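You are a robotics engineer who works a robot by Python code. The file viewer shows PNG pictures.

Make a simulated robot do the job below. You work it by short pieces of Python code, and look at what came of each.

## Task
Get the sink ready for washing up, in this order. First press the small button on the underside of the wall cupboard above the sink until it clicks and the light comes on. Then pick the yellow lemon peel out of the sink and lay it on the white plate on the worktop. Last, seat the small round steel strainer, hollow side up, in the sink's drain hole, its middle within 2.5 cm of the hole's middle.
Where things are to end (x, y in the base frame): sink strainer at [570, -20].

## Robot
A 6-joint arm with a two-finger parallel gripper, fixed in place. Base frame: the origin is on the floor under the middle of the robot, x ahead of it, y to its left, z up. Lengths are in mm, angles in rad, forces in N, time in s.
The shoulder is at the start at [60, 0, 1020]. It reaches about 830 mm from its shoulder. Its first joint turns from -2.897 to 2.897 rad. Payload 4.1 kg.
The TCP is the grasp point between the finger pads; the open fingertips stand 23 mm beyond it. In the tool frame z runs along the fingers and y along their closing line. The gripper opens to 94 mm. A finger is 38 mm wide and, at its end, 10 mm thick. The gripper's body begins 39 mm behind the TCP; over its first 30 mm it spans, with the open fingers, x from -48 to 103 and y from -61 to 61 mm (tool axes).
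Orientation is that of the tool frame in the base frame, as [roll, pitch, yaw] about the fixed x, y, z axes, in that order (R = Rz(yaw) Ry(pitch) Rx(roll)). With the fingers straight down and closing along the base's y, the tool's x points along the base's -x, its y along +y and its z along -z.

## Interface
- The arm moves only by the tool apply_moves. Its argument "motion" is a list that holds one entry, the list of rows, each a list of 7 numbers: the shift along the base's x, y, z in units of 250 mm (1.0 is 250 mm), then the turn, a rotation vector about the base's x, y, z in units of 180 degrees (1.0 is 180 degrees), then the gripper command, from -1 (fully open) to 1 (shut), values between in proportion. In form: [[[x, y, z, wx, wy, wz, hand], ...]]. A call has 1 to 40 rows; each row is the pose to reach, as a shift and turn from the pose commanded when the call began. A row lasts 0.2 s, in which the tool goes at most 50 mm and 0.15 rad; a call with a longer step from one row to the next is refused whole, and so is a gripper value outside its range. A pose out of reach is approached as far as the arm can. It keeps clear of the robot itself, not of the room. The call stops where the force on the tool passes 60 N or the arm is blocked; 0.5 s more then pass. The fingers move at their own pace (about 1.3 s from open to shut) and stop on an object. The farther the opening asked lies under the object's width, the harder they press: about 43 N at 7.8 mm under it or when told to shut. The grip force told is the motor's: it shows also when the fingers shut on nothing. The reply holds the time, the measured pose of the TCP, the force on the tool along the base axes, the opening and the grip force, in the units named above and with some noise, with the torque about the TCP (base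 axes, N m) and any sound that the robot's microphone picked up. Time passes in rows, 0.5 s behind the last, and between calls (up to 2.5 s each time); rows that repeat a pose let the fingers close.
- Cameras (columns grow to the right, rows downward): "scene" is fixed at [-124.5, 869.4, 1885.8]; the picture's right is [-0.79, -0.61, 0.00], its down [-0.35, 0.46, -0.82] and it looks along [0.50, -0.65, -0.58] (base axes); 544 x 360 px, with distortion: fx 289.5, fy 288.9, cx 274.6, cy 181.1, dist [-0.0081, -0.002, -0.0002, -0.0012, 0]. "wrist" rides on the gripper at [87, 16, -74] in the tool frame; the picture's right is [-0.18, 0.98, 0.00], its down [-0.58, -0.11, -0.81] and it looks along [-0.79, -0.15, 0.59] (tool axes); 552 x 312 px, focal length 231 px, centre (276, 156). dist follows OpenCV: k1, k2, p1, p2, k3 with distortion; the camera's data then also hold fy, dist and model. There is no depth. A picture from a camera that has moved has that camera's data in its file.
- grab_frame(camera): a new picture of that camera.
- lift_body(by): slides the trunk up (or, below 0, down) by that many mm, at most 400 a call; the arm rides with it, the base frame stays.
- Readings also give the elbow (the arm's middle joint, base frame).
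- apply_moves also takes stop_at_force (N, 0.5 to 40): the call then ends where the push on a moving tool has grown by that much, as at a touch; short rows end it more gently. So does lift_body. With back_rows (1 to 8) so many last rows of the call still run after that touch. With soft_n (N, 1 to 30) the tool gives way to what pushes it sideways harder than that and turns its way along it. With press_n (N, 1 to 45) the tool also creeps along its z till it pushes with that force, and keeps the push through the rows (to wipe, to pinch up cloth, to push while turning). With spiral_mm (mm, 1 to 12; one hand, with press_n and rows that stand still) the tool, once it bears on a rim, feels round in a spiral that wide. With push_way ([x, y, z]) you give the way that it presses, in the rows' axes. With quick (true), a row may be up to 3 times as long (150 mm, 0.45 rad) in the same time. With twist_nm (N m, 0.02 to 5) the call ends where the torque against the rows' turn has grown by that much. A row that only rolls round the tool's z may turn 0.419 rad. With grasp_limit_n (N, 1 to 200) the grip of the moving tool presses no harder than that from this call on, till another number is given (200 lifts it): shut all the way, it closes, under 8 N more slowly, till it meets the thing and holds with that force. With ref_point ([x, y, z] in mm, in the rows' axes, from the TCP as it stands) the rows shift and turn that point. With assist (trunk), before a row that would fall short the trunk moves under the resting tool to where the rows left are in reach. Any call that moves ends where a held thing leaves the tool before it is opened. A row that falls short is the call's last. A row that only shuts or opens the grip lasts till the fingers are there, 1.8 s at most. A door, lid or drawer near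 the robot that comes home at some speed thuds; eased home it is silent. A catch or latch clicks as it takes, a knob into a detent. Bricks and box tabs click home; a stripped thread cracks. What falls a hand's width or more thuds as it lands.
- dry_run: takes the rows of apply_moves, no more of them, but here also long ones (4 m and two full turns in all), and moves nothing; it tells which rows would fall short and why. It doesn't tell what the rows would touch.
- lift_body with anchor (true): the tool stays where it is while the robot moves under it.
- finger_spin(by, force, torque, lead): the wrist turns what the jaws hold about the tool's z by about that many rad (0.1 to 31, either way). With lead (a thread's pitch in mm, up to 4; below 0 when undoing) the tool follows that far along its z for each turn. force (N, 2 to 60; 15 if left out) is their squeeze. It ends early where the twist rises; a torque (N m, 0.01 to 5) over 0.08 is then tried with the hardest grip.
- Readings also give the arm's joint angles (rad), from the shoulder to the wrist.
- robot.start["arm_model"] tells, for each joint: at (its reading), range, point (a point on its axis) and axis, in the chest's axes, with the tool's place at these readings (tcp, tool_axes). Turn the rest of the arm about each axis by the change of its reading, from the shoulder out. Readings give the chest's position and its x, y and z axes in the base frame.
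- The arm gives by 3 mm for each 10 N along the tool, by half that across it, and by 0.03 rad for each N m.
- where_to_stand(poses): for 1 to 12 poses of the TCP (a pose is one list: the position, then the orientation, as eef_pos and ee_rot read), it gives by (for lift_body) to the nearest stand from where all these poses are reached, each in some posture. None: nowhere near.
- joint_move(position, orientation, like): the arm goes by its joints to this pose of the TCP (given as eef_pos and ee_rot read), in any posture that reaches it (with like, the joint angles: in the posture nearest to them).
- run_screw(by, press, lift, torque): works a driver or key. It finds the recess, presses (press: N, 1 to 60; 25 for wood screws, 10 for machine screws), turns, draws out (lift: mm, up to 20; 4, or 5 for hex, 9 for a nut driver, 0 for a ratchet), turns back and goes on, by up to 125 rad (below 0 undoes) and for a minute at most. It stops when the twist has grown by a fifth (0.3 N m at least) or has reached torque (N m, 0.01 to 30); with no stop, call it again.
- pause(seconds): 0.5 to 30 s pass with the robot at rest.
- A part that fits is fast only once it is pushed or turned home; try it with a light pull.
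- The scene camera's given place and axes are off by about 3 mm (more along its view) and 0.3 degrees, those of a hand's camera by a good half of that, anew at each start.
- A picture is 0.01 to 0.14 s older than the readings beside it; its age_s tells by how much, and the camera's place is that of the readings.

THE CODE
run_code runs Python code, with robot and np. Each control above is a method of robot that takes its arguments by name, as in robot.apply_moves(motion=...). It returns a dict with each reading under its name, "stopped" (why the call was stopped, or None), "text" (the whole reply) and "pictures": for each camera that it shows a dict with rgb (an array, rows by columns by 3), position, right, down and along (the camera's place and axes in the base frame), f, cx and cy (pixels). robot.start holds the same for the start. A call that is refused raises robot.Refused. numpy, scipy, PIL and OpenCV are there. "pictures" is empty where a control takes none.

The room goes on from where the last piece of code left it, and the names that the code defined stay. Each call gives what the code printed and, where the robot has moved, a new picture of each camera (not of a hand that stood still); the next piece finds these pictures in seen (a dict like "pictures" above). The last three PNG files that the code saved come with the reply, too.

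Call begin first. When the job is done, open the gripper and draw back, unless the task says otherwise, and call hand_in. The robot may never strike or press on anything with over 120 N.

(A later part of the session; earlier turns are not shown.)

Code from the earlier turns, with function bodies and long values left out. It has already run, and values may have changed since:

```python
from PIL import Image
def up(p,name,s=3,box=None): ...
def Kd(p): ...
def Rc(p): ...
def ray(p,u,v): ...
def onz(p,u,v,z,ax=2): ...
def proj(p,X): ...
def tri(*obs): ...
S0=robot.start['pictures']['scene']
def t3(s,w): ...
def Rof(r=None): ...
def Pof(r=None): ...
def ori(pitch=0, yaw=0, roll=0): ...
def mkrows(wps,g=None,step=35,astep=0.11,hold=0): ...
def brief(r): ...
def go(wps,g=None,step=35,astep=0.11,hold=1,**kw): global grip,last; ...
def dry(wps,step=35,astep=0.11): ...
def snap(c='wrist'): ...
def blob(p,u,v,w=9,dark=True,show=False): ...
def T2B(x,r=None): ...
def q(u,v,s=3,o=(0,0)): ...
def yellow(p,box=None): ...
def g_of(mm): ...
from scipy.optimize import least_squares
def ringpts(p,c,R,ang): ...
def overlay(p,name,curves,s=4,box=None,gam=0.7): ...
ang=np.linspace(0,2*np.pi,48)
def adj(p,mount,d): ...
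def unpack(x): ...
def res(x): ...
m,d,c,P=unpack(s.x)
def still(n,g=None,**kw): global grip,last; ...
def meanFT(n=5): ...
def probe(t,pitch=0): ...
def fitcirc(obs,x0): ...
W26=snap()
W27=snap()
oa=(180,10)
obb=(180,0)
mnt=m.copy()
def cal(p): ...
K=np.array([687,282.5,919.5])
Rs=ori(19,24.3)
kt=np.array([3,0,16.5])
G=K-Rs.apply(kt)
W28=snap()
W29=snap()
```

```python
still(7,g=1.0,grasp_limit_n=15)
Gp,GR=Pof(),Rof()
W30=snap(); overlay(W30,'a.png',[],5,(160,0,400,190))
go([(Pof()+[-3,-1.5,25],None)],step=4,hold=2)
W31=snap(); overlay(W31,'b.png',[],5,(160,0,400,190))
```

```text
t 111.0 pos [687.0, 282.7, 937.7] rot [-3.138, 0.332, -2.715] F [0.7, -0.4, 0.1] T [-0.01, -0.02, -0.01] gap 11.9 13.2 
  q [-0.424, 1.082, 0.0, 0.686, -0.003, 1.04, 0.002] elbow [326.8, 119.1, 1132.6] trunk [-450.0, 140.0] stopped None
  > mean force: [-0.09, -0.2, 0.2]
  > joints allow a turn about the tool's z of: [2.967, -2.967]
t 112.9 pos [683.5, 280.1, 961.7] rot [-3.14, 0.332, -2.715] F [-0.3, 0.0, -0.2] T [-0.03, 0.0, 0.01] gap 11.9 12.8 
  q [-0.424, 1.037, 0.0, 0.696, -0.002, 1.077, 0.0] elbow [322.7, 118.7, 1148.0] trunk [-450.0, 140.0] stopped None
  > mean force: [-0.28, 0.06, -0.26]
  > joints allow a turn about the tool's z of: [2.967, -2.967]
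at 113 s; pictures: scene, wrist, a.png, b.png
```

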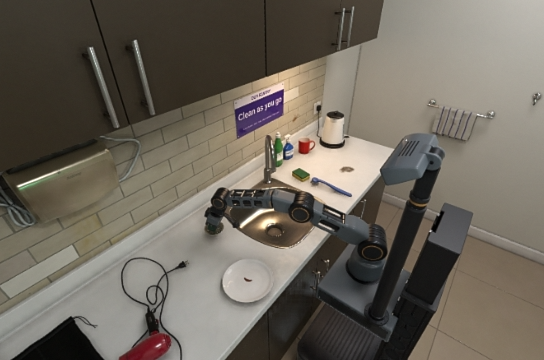

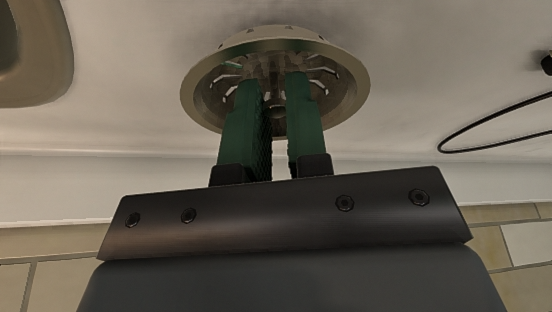

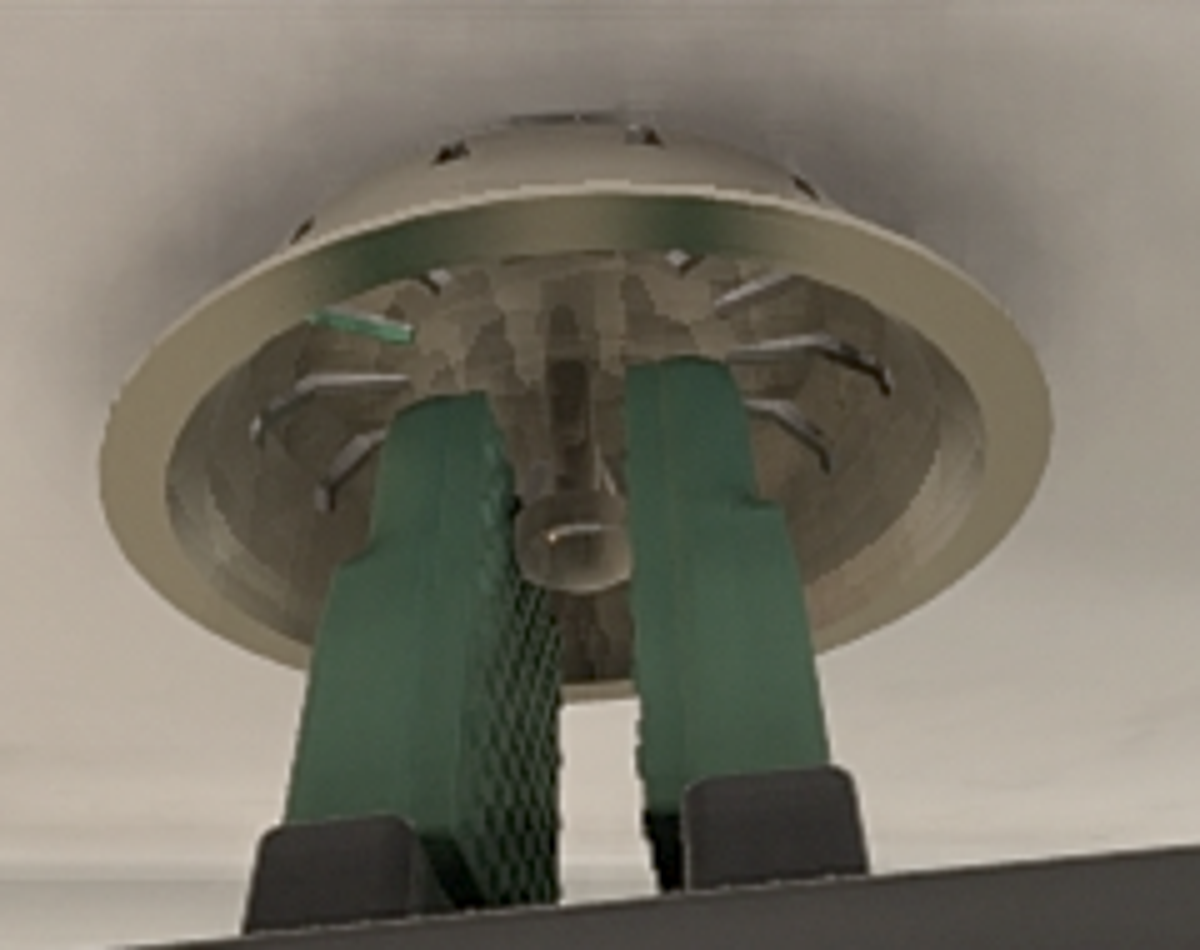

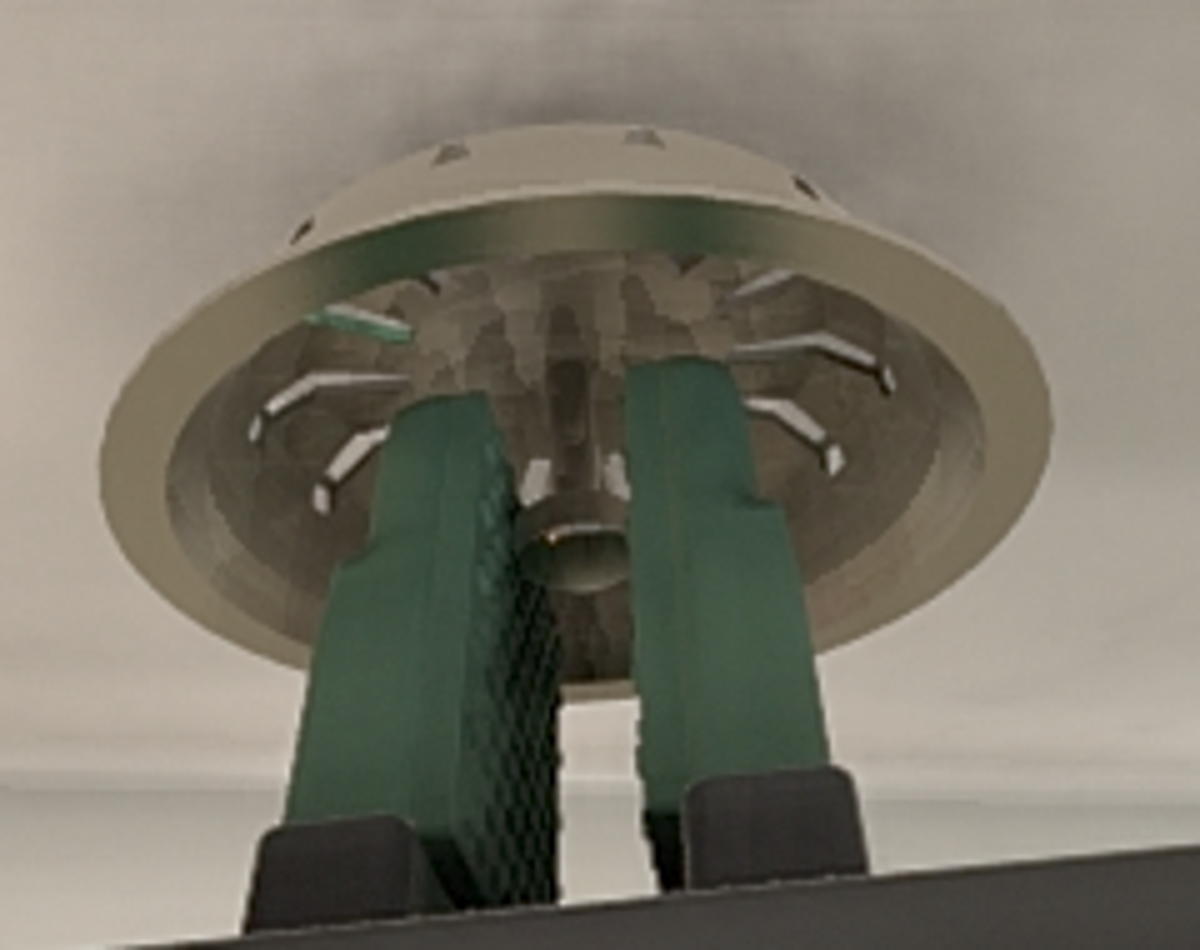

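```python
oc=(160,0)
rimpx=[q(u,v,5,oc) for u,v in [(99,470),(135,365),(250,268),(400,213),(600,190),(800,212),(950,275),(1030,355),(1053,430),(1010,535),(900,613),(830,648),(600,701),(300,665),(190,615),(120,540)]]
def rimfit(p,px,R=45.3):
    s=least_squares(lambda x:[np.linalg.norm(onz(p,*uv,x[2])[:2]-x[:2])-R for uv in px],T2B((4,0,17)));return s.x,np.std(s.fun)
c30=rimfit(cal(W30),rimpx) if False else None
c31,e=rimfit(cal(W31),rimpx); st=Rof().inv().apply(c31-Pof());print(c31,e,st)
Rd=ori(19,0)
D=np.array([570,-24,762.])
Gd=D-Rd.apply(st);print(Gd)
path=[((660,260,990),Rs),((570,80,985),ori(19,8)),((570,40,880),Rd),(Gd+[0,0,55],Rd)]
dry(path+[(Gd-[0,0,10],Rd)])
go(path,step=20,hold=3)
W32=snap()
overlay(W32,'a.png',[ringpts(cal(W32),D,56.1,ang)],4,(130,0,430,190))
up(snap('scene'),'b.png',6,(210,150,360,270))
```

```text
[681.9 281.4 946.4] 0.38018530532686035 [ 5.9  1.9 14.1]
[570.9 -25.9 777.3]
17 every row is in reach
t 118.6 pos [570.4, -25.3, 833.1] rot [3.139, 0.331, 3.137] F [0.3, 1.0, -0.5] T [-0.01, 0.04, 0.04] gap 11.9 13.4 
  q [0.054, 0.653, 0.0, 1.833, 0.056, 0.325, -0.101] elbow [278.6, -13.4, 1248.0] trunk [-450.0, 140.0] stopped None
  > mean force: [-0.01, -0.21, -0.61]
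  > joints allow a turn about the tool's z of: [3.142, -2.793]
at 119 s; pictures: scene, wrist, a.png, b.png
```

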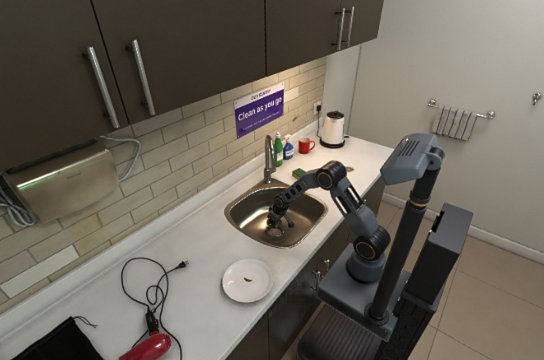

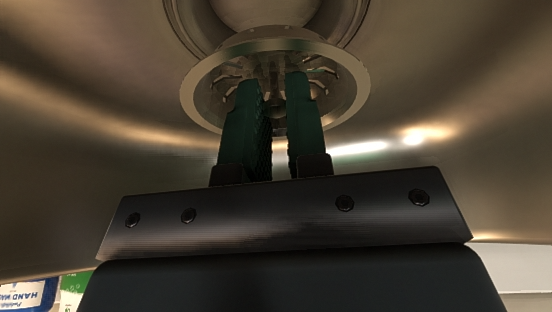

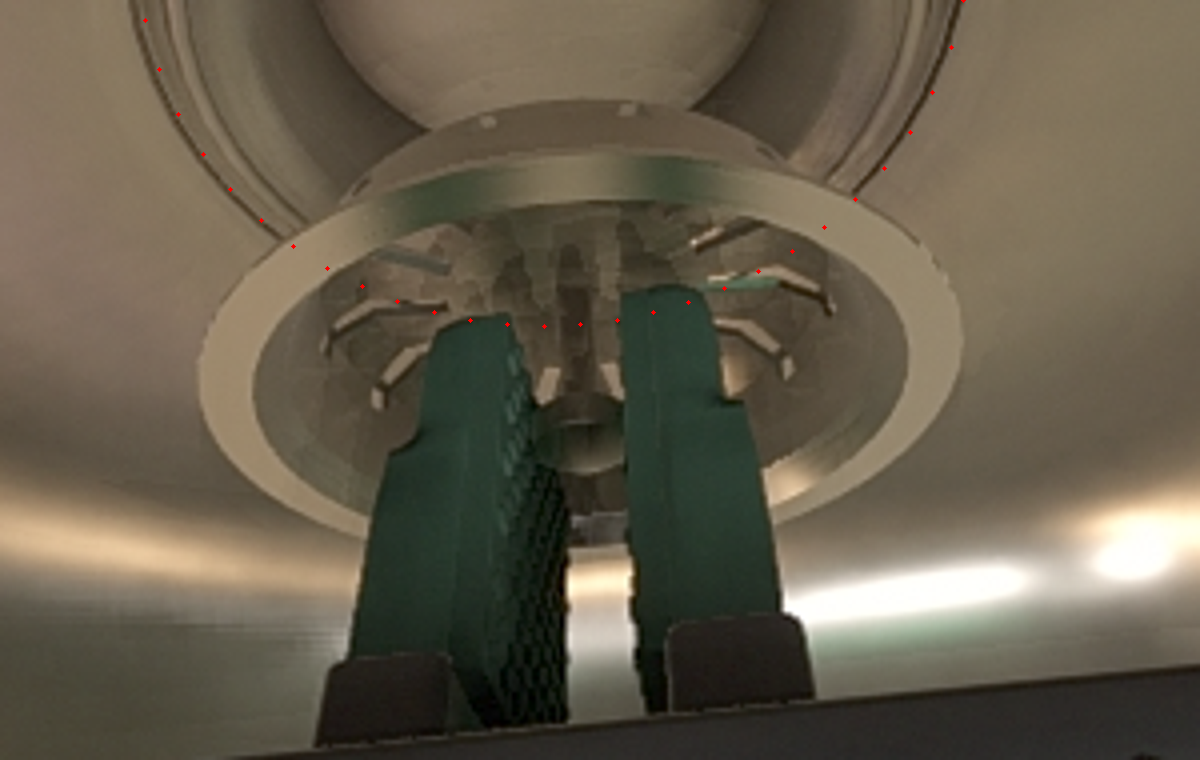

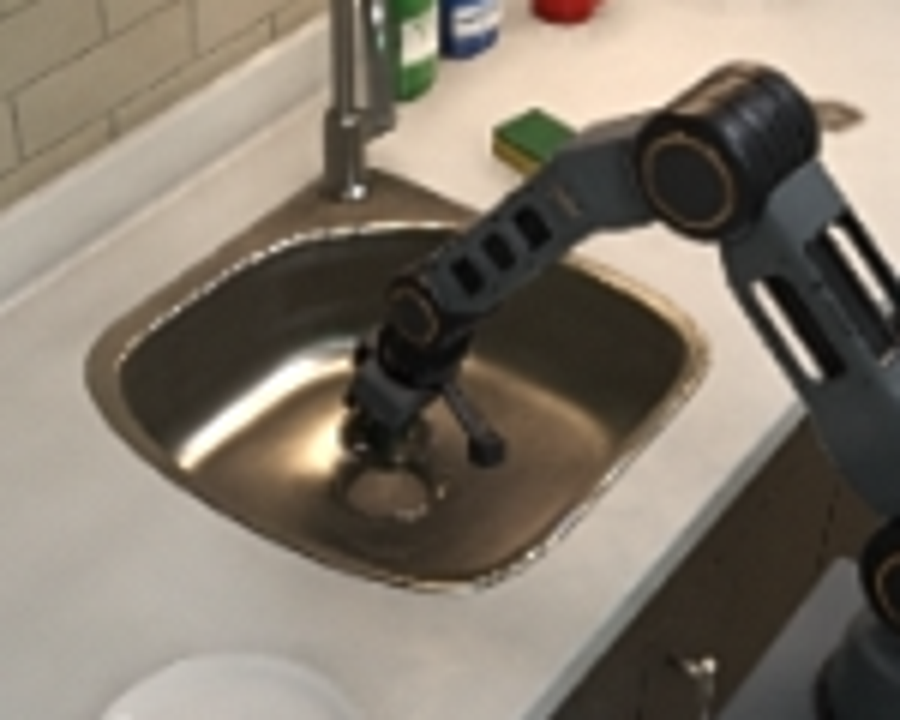

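```python
D=np.array([570,-24.7,762.]);Gd=D-Rd.apply(st)
go([(Gd+[0,0,27],Rd)],step=10,hold=2); print('rim centre',T2B(st))
W33=snap(); overlay(W33,'a.png',[ringpts(cal(W33),D,56.1,ang)],4,(130,0,430,190))
go([(Gd-[0,0,10],Rd)],step=1.0,hold=0,stop_at_force=2.5); print('rim centre',T2B(st))
W34=snap(); overlay(W34,'b.png',[ringpts(cal(W34),D,56.1,ang)],4,(130,0,430,190))
```

```text
t 119.7 pos [570.4, -26.0, 802.7] rot [3.139, 0.331, 3.137] F [-0.1, -0.2, -0.4] T [-0.02, -0.02, -0.05] gap 11.9 13.1 
  q [0.056, 0.728, 0.0, 1.819, 0.072, 0.264, -0.119] elbow [294.1, -12.9, 1227.1] trunk [-450.0, 140.0] stopped None
  > mean force: [-0.03, -0.18, -0.85]
  > joints allow a turn about the tool's z of: [3.142, -2.793]
rim centre [569.4 -24.1 787.4]
t 125.9 pos [572.4, -27.2, 778.8] rot [-3.141, 0.333, 3.137] F [0.3, 0.1, 0.1] T [-0.02, -0.02, 0.01] gap 11.9 12.9 
  q [0.061, 0.794, 0.0, 1.798, 0.089, 0.218, -0.141] elbow [307.1, -16.4, 1213.5] trunk [-450.0, 140.0] stopped stopped in row 29: the force on the tool changed by as much as was asked; the commanded pose now lies on the row's line, as far along as the tool got
  > joints allow a turn about the tool's z of: [3.142, -2.793]
  > stopped in row 29: the force on the tool changed by as much as was asked; the commanded pose now lies on the row's line, as far along as the tool got
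rim centre [571.5 -25.3 763.5]
at 126 s; pictures: scene, wrist, a.png, b.png
```

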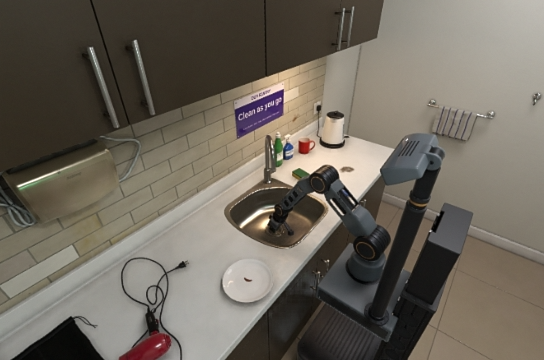

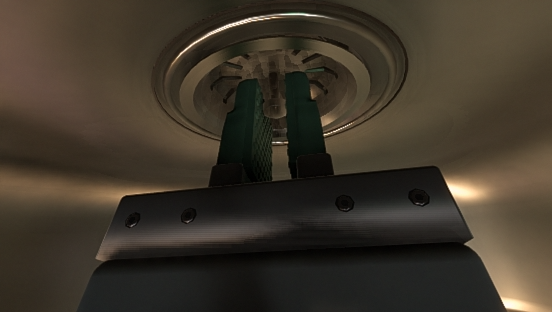

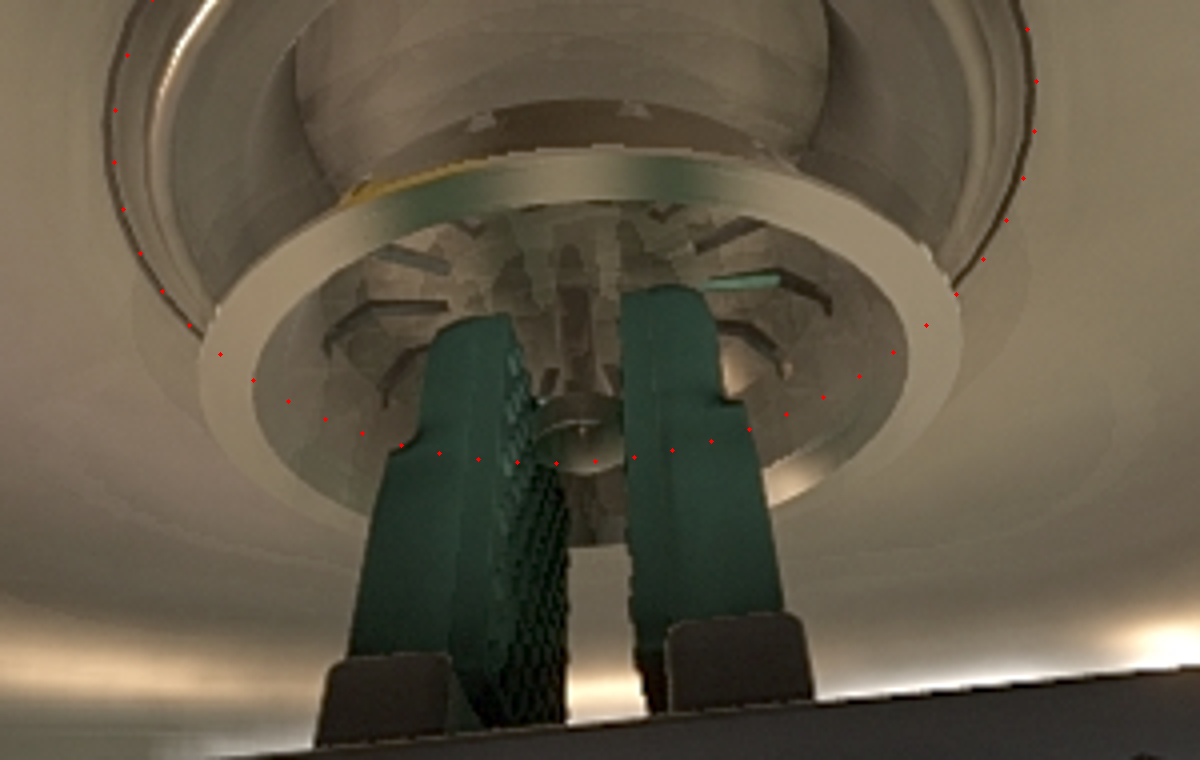

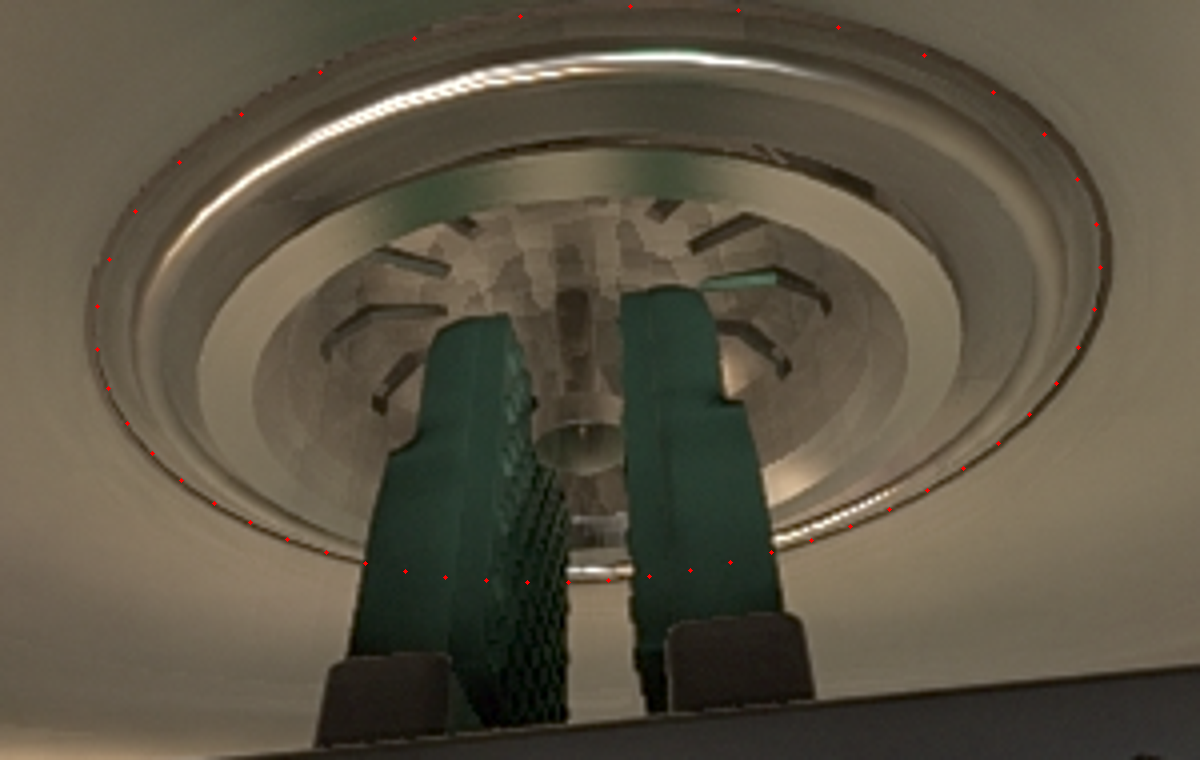

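```python
still(5,g=g_of(23))
W35=snap(); overlay(W35,'a.png',[],4,(130,0,430,190))
go([(Pof()+[0,0,35],None)],step=4,hold=1)
go([((520,-20,880),ori(-10,0))],g=-1.0,step=20,hold=3,grasp_limit_n=200)
W36=snap(); overlay(W36,'b.png',[],3)
```

```text
t 127.5 pos [572.4, -27.1, 778.8] rot [-3.141, 0.333, 3.137] F [-0.2, 0.0, -0.4] T [0.0, 0.0, -0.01] gap 23.0 0.2 
  q [0.059, 0.794, 0.0, 1.798, 0.089, 0.218, -0.141] elbow [307.1, -16.4, 1213.5] trunk [-450.0, 140.0] stopped None
  > mean force: [0.06, 0.2, -0.13]
  > joints allow a turn about the tool's z of: [3.142, -2.793]
t 129.8 pos [572.4, -26.2, 813.1] rot [-3.141, 0.333, 3.137] F [0.2, -0.1, -0.2] T [0.0, 0.01, -0.02] gap 23.0 0.1 
  q [0.059, 0.709, 0.0, 1.817, 0.066, 0.284, -0.117] elbow [286.6, -15.1, 1233.8] trunk [-450.0, 140.0] stopped None
  > joints allow a turn about the tool's z of: [3.142, -2.793]
t 131.5 pos [519.1, -19.1, 879.0] rot [3.141, -0.172, -3.137] F [-0.8, -0.2, 0.3] T [-0.01, 0.0, 0.01] gap 94.0 0.2 
  q [0.038, 0.634, 0.0, 1.663, -0.01, 1.019, -0.038] elbow [272.2, -9.4, 1250.1] trunk [-450.0, 140.0] stopped None
  > mean force: [0.03, -0.16, 0.1]
  > joints allow a turn about the tool's z of: [2.967, -2.967]
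at 132 s; pictures: scene, wrist, a.png, b.png
```

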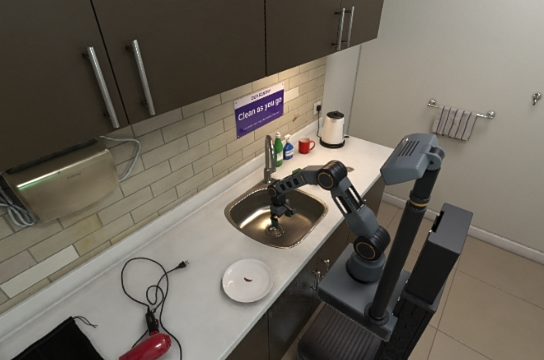

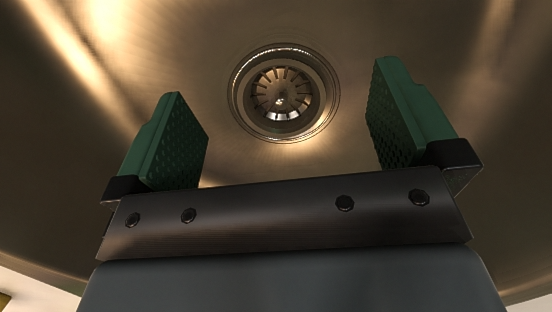

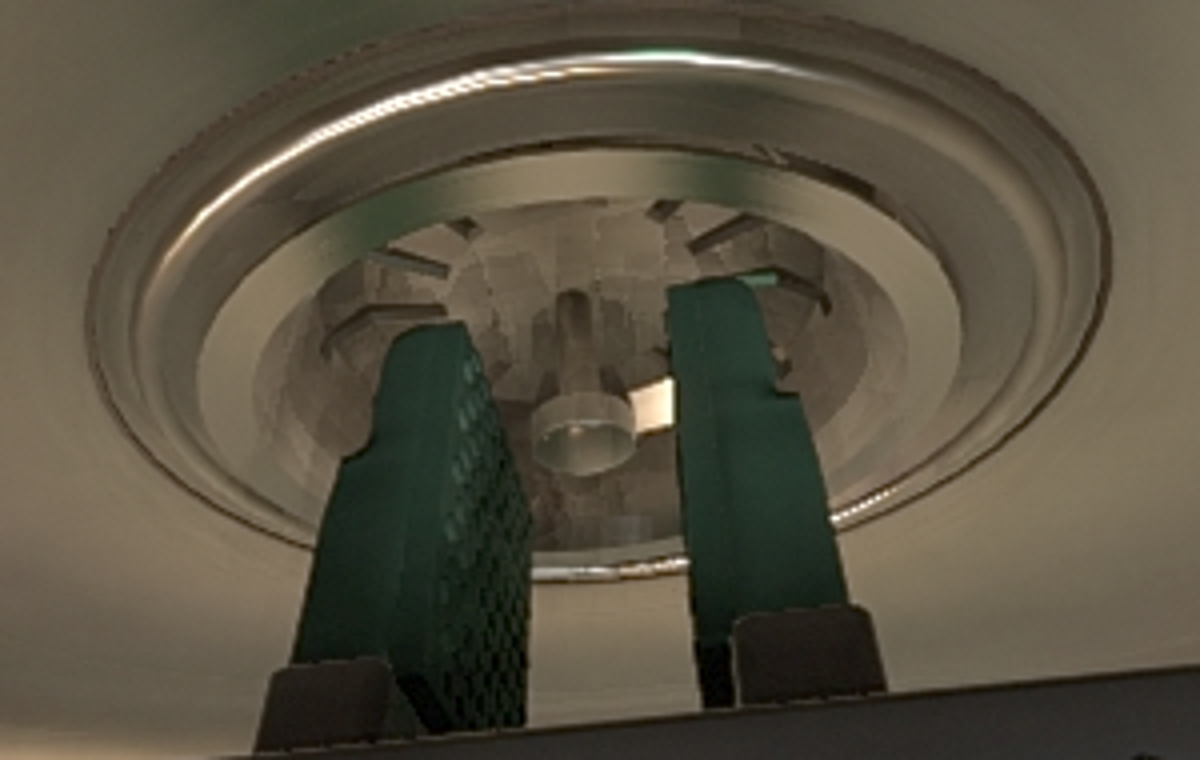

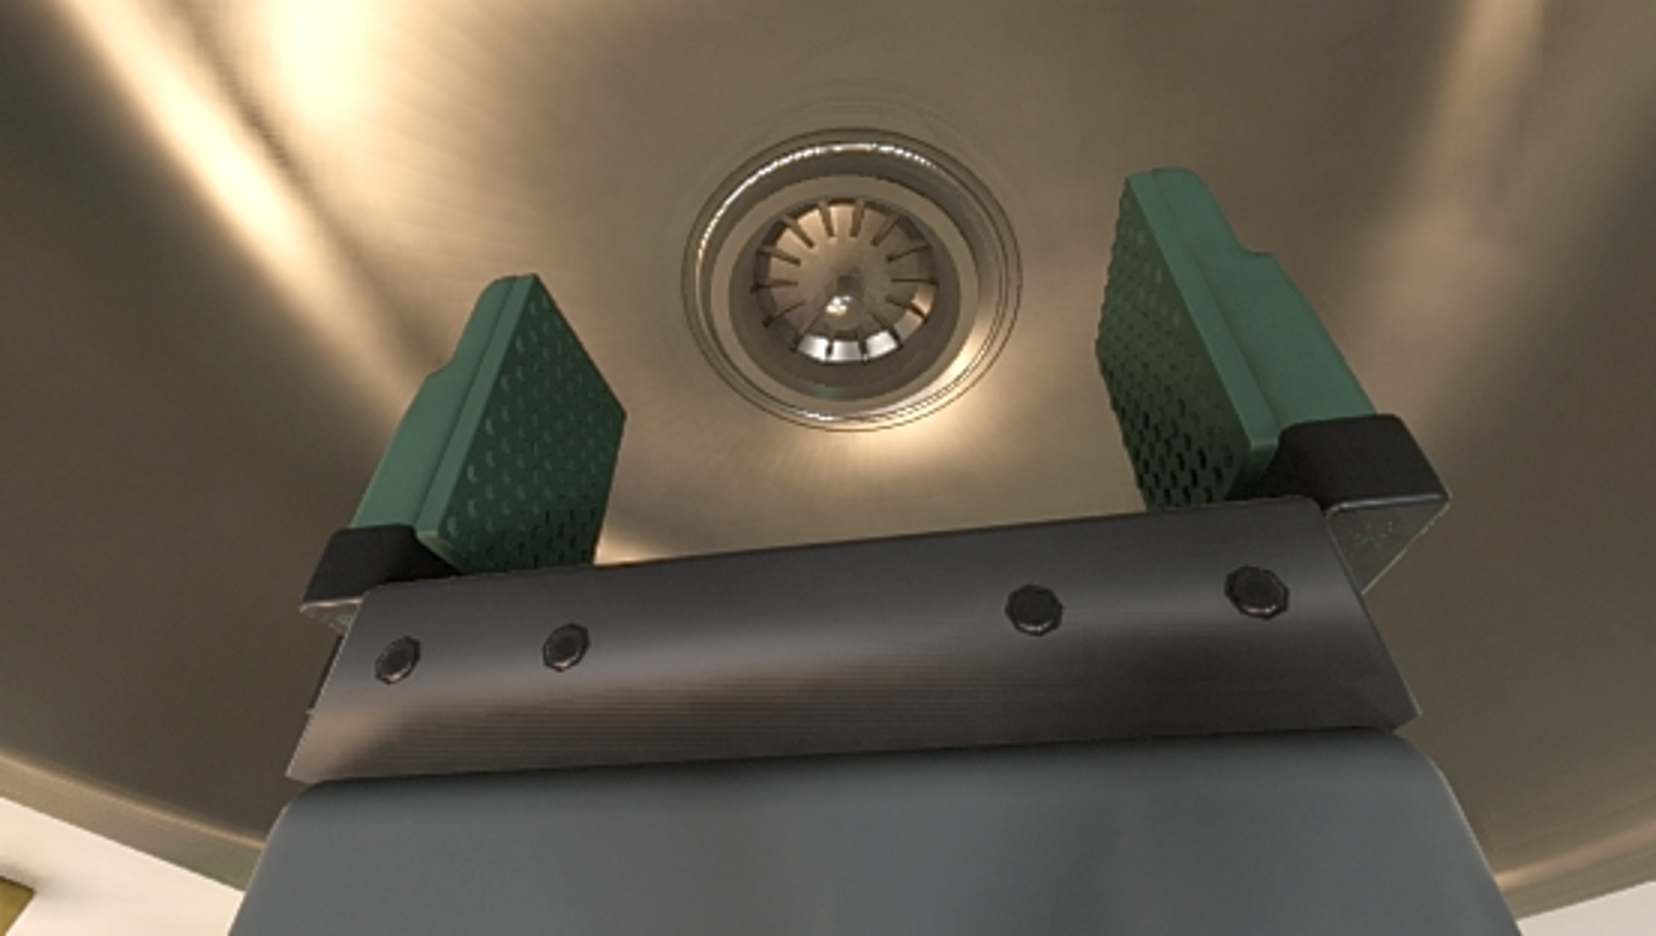

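```python
p=cal(W36)
def cfit(px,z):
    X=np.array([onz(p,*q(u,v),z)[:2] for u,v in px])
    s=least_squares(lambda x:np.linalg.norm(X-x[:2],axis=1)-x[2],[570,-24,50]);return s.x
print('drain',cfit([(682,283),(740,170),(860,128),(970,168),(1023,280),(965,392),(850,432),(735,392)],762))
print('strainer',cfit([(710,290),(755,207),(850,174),(938,208),(980,290),(935,375),(845,408),(752,375)],763.5))
print('knob',onz(p,*q(844,309),765))
go([((470,0,1000),ori(0,0)),((386,0,1100),ori(-15,0))],step=30,hold=2)
W37=snap(); up(W37,'a.png',2)
go([((386,0,1220),ori(0,0))],step=30,hold=2)
S3=snap('scene'); up(S3,'b.png',3)
Image.fromarray(((S3['rgb'].astype(float)+S0['rgb'])/2).astype(np.uint8)).resize((1632,1080),Image.BICUBIC).save('c.png')
```

```text
drain [570.3 -24.2  56.4]
strainer [569.2 -26.4  43.9]
knob [569.4 -26.4 765. ]
t 134.2 pos [381.9, 1.5, 1100.7] rot [-3.139, -0.264, -3.139] F [-0.3, -0.2, -0.4] T [-0.03, 0.01, -0.01] gap 94.0 0.0 
  q [-0.003, -0.002, 0.0, 1.861, -0.002, 1.546, 0.002] elbow [93.7, 1.1, 1330.1] trunk [-450.0, 140.0] stopped None
  > mean force: [-0.9, 0.2, 0.11]
  > joints allow a turn about the tool's z of: [2.967, -2.967]
t 135.6 pos [387.9, -0.4, 1220.1] rot [3.134, -0.003, 3.141] F [-1.0, 0.2, -0.1] T [0.01, 0.0, 0.02] gap 94.0 0.1 
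  q [0.007, -0.127, 0.0, 1.618, 0.007, 1.651, -0.005] elbow [54.8, -0.3, 1335.5] trunk [-450.0, 140.0] stopped None
  > mean force: [-0.09, -0.05, 0.32]
  > joints allow a turn about the tool's z of: [2.967, -2.967]
at 136 s; pictures: scene, wrist, a.png, b.png, c.png
```

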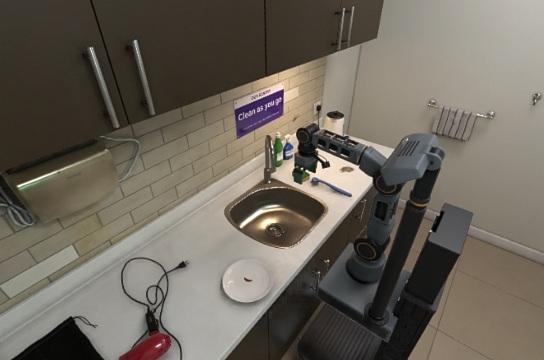

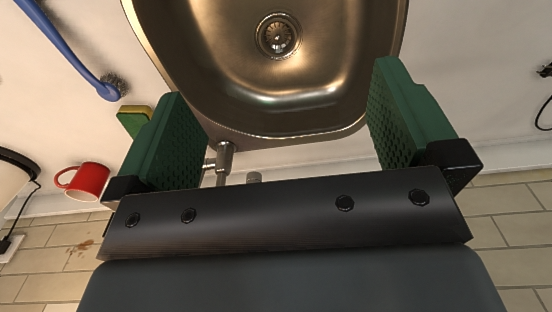

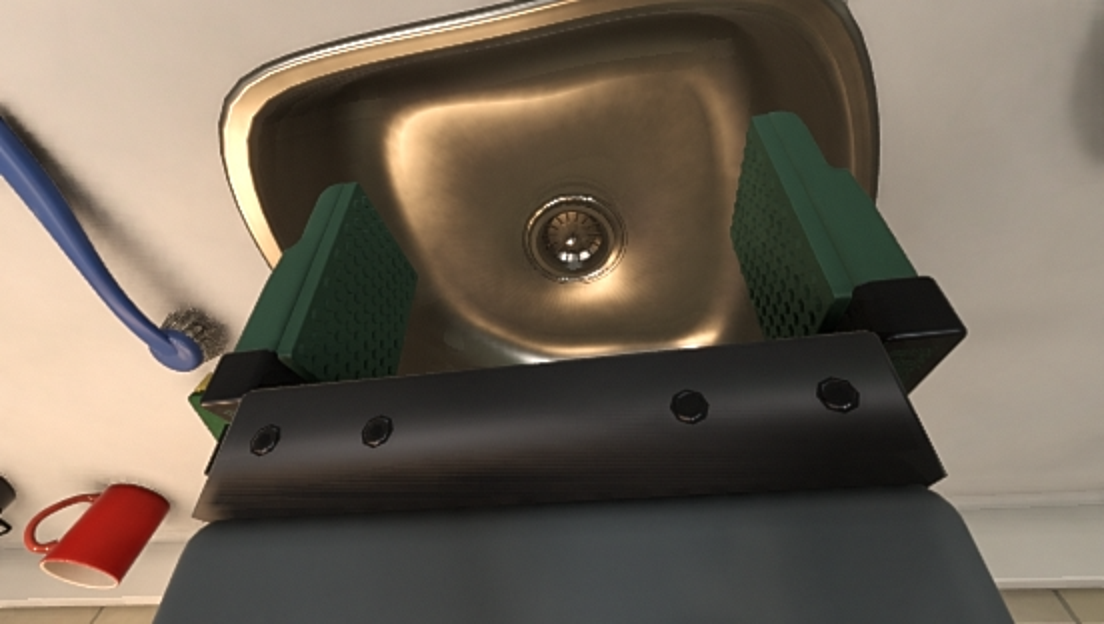

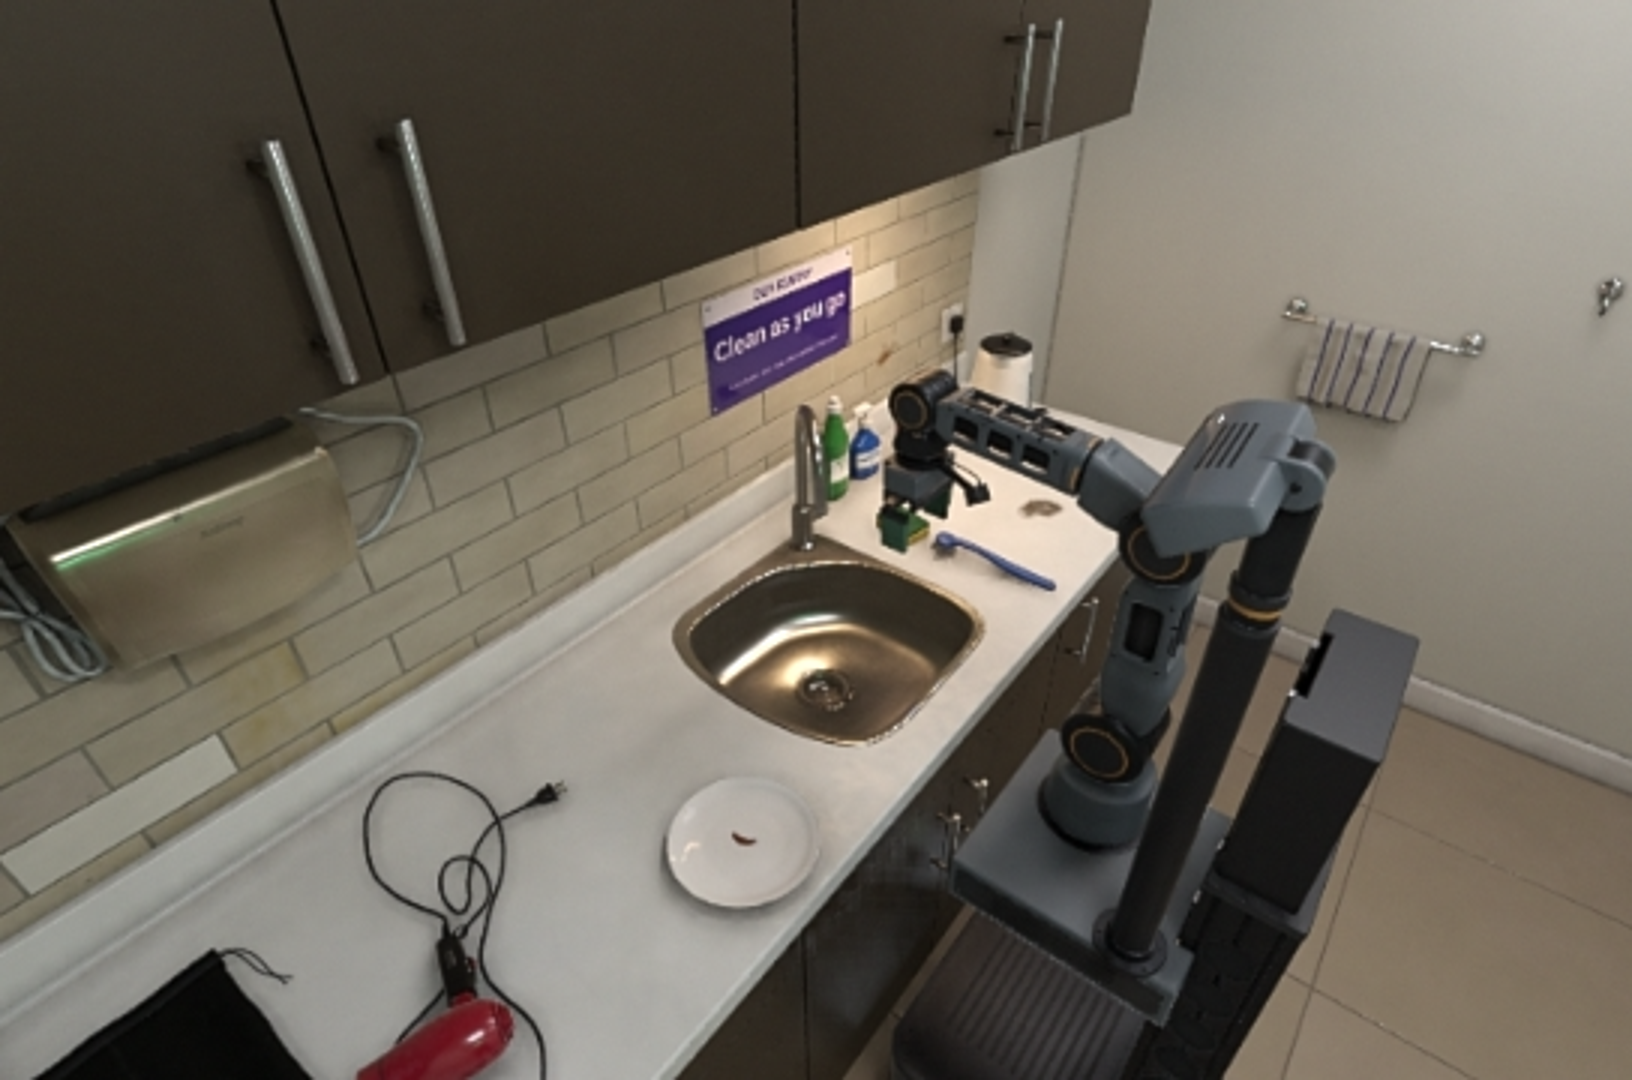

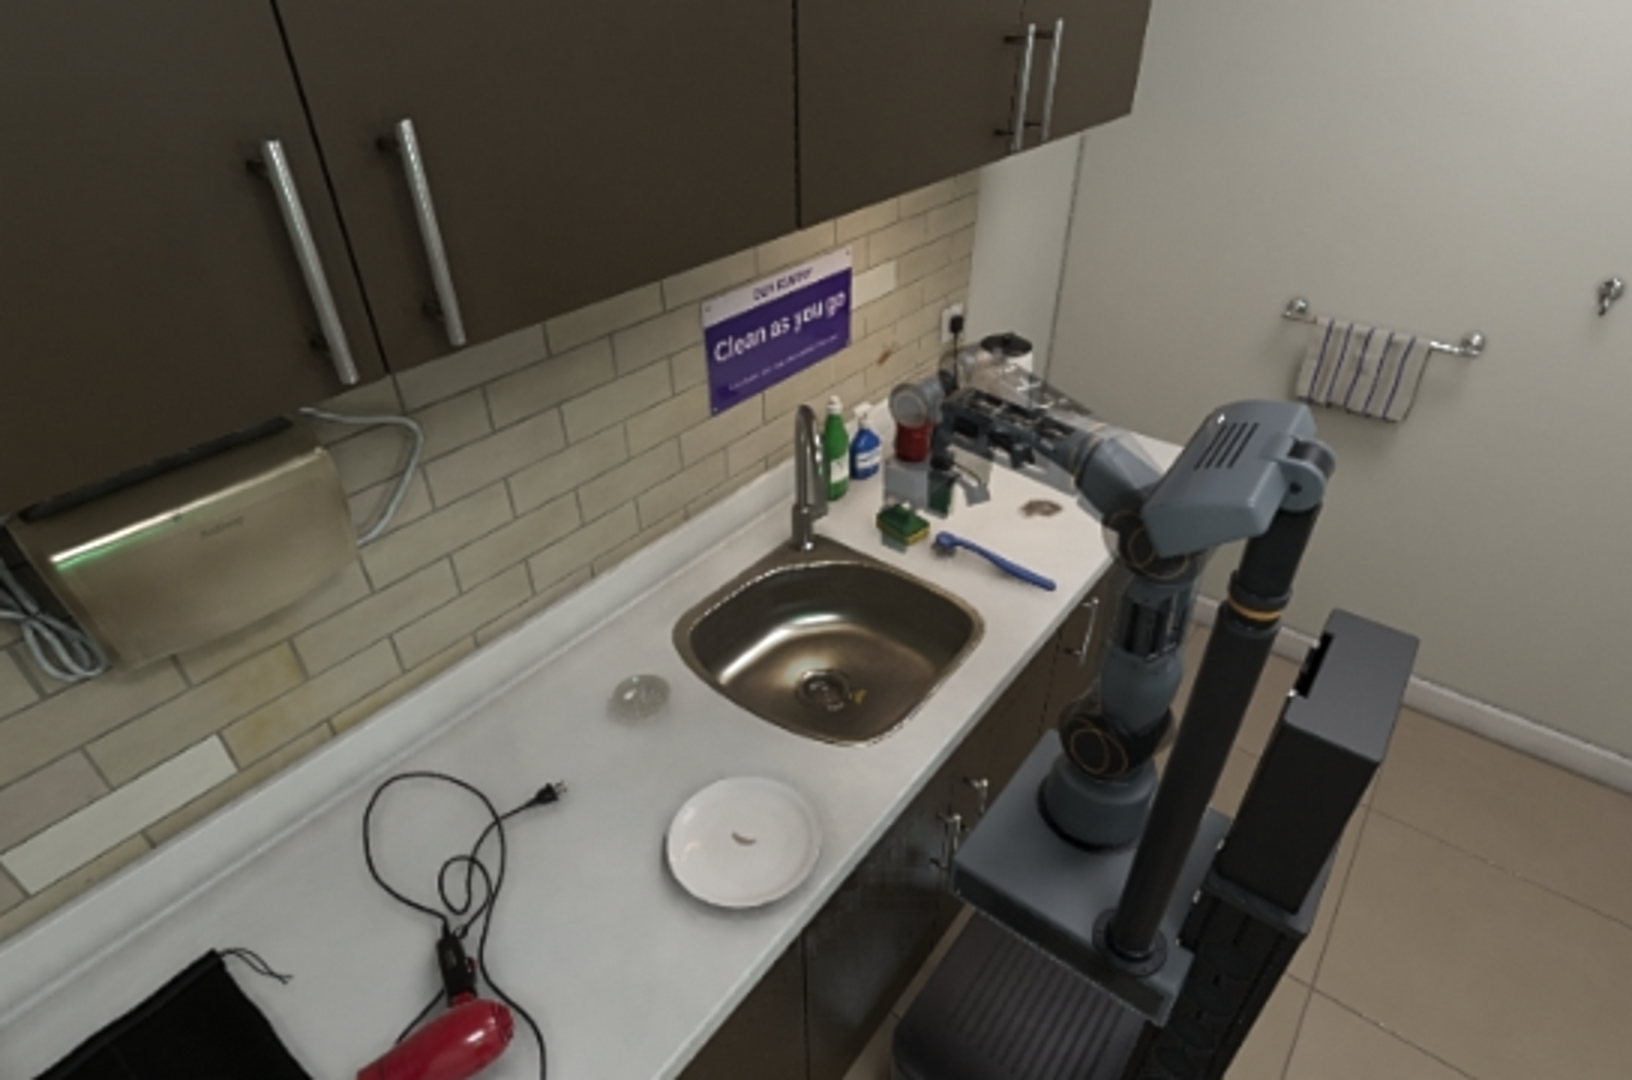

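Request:
hand_in()

```text
Handed in.
```

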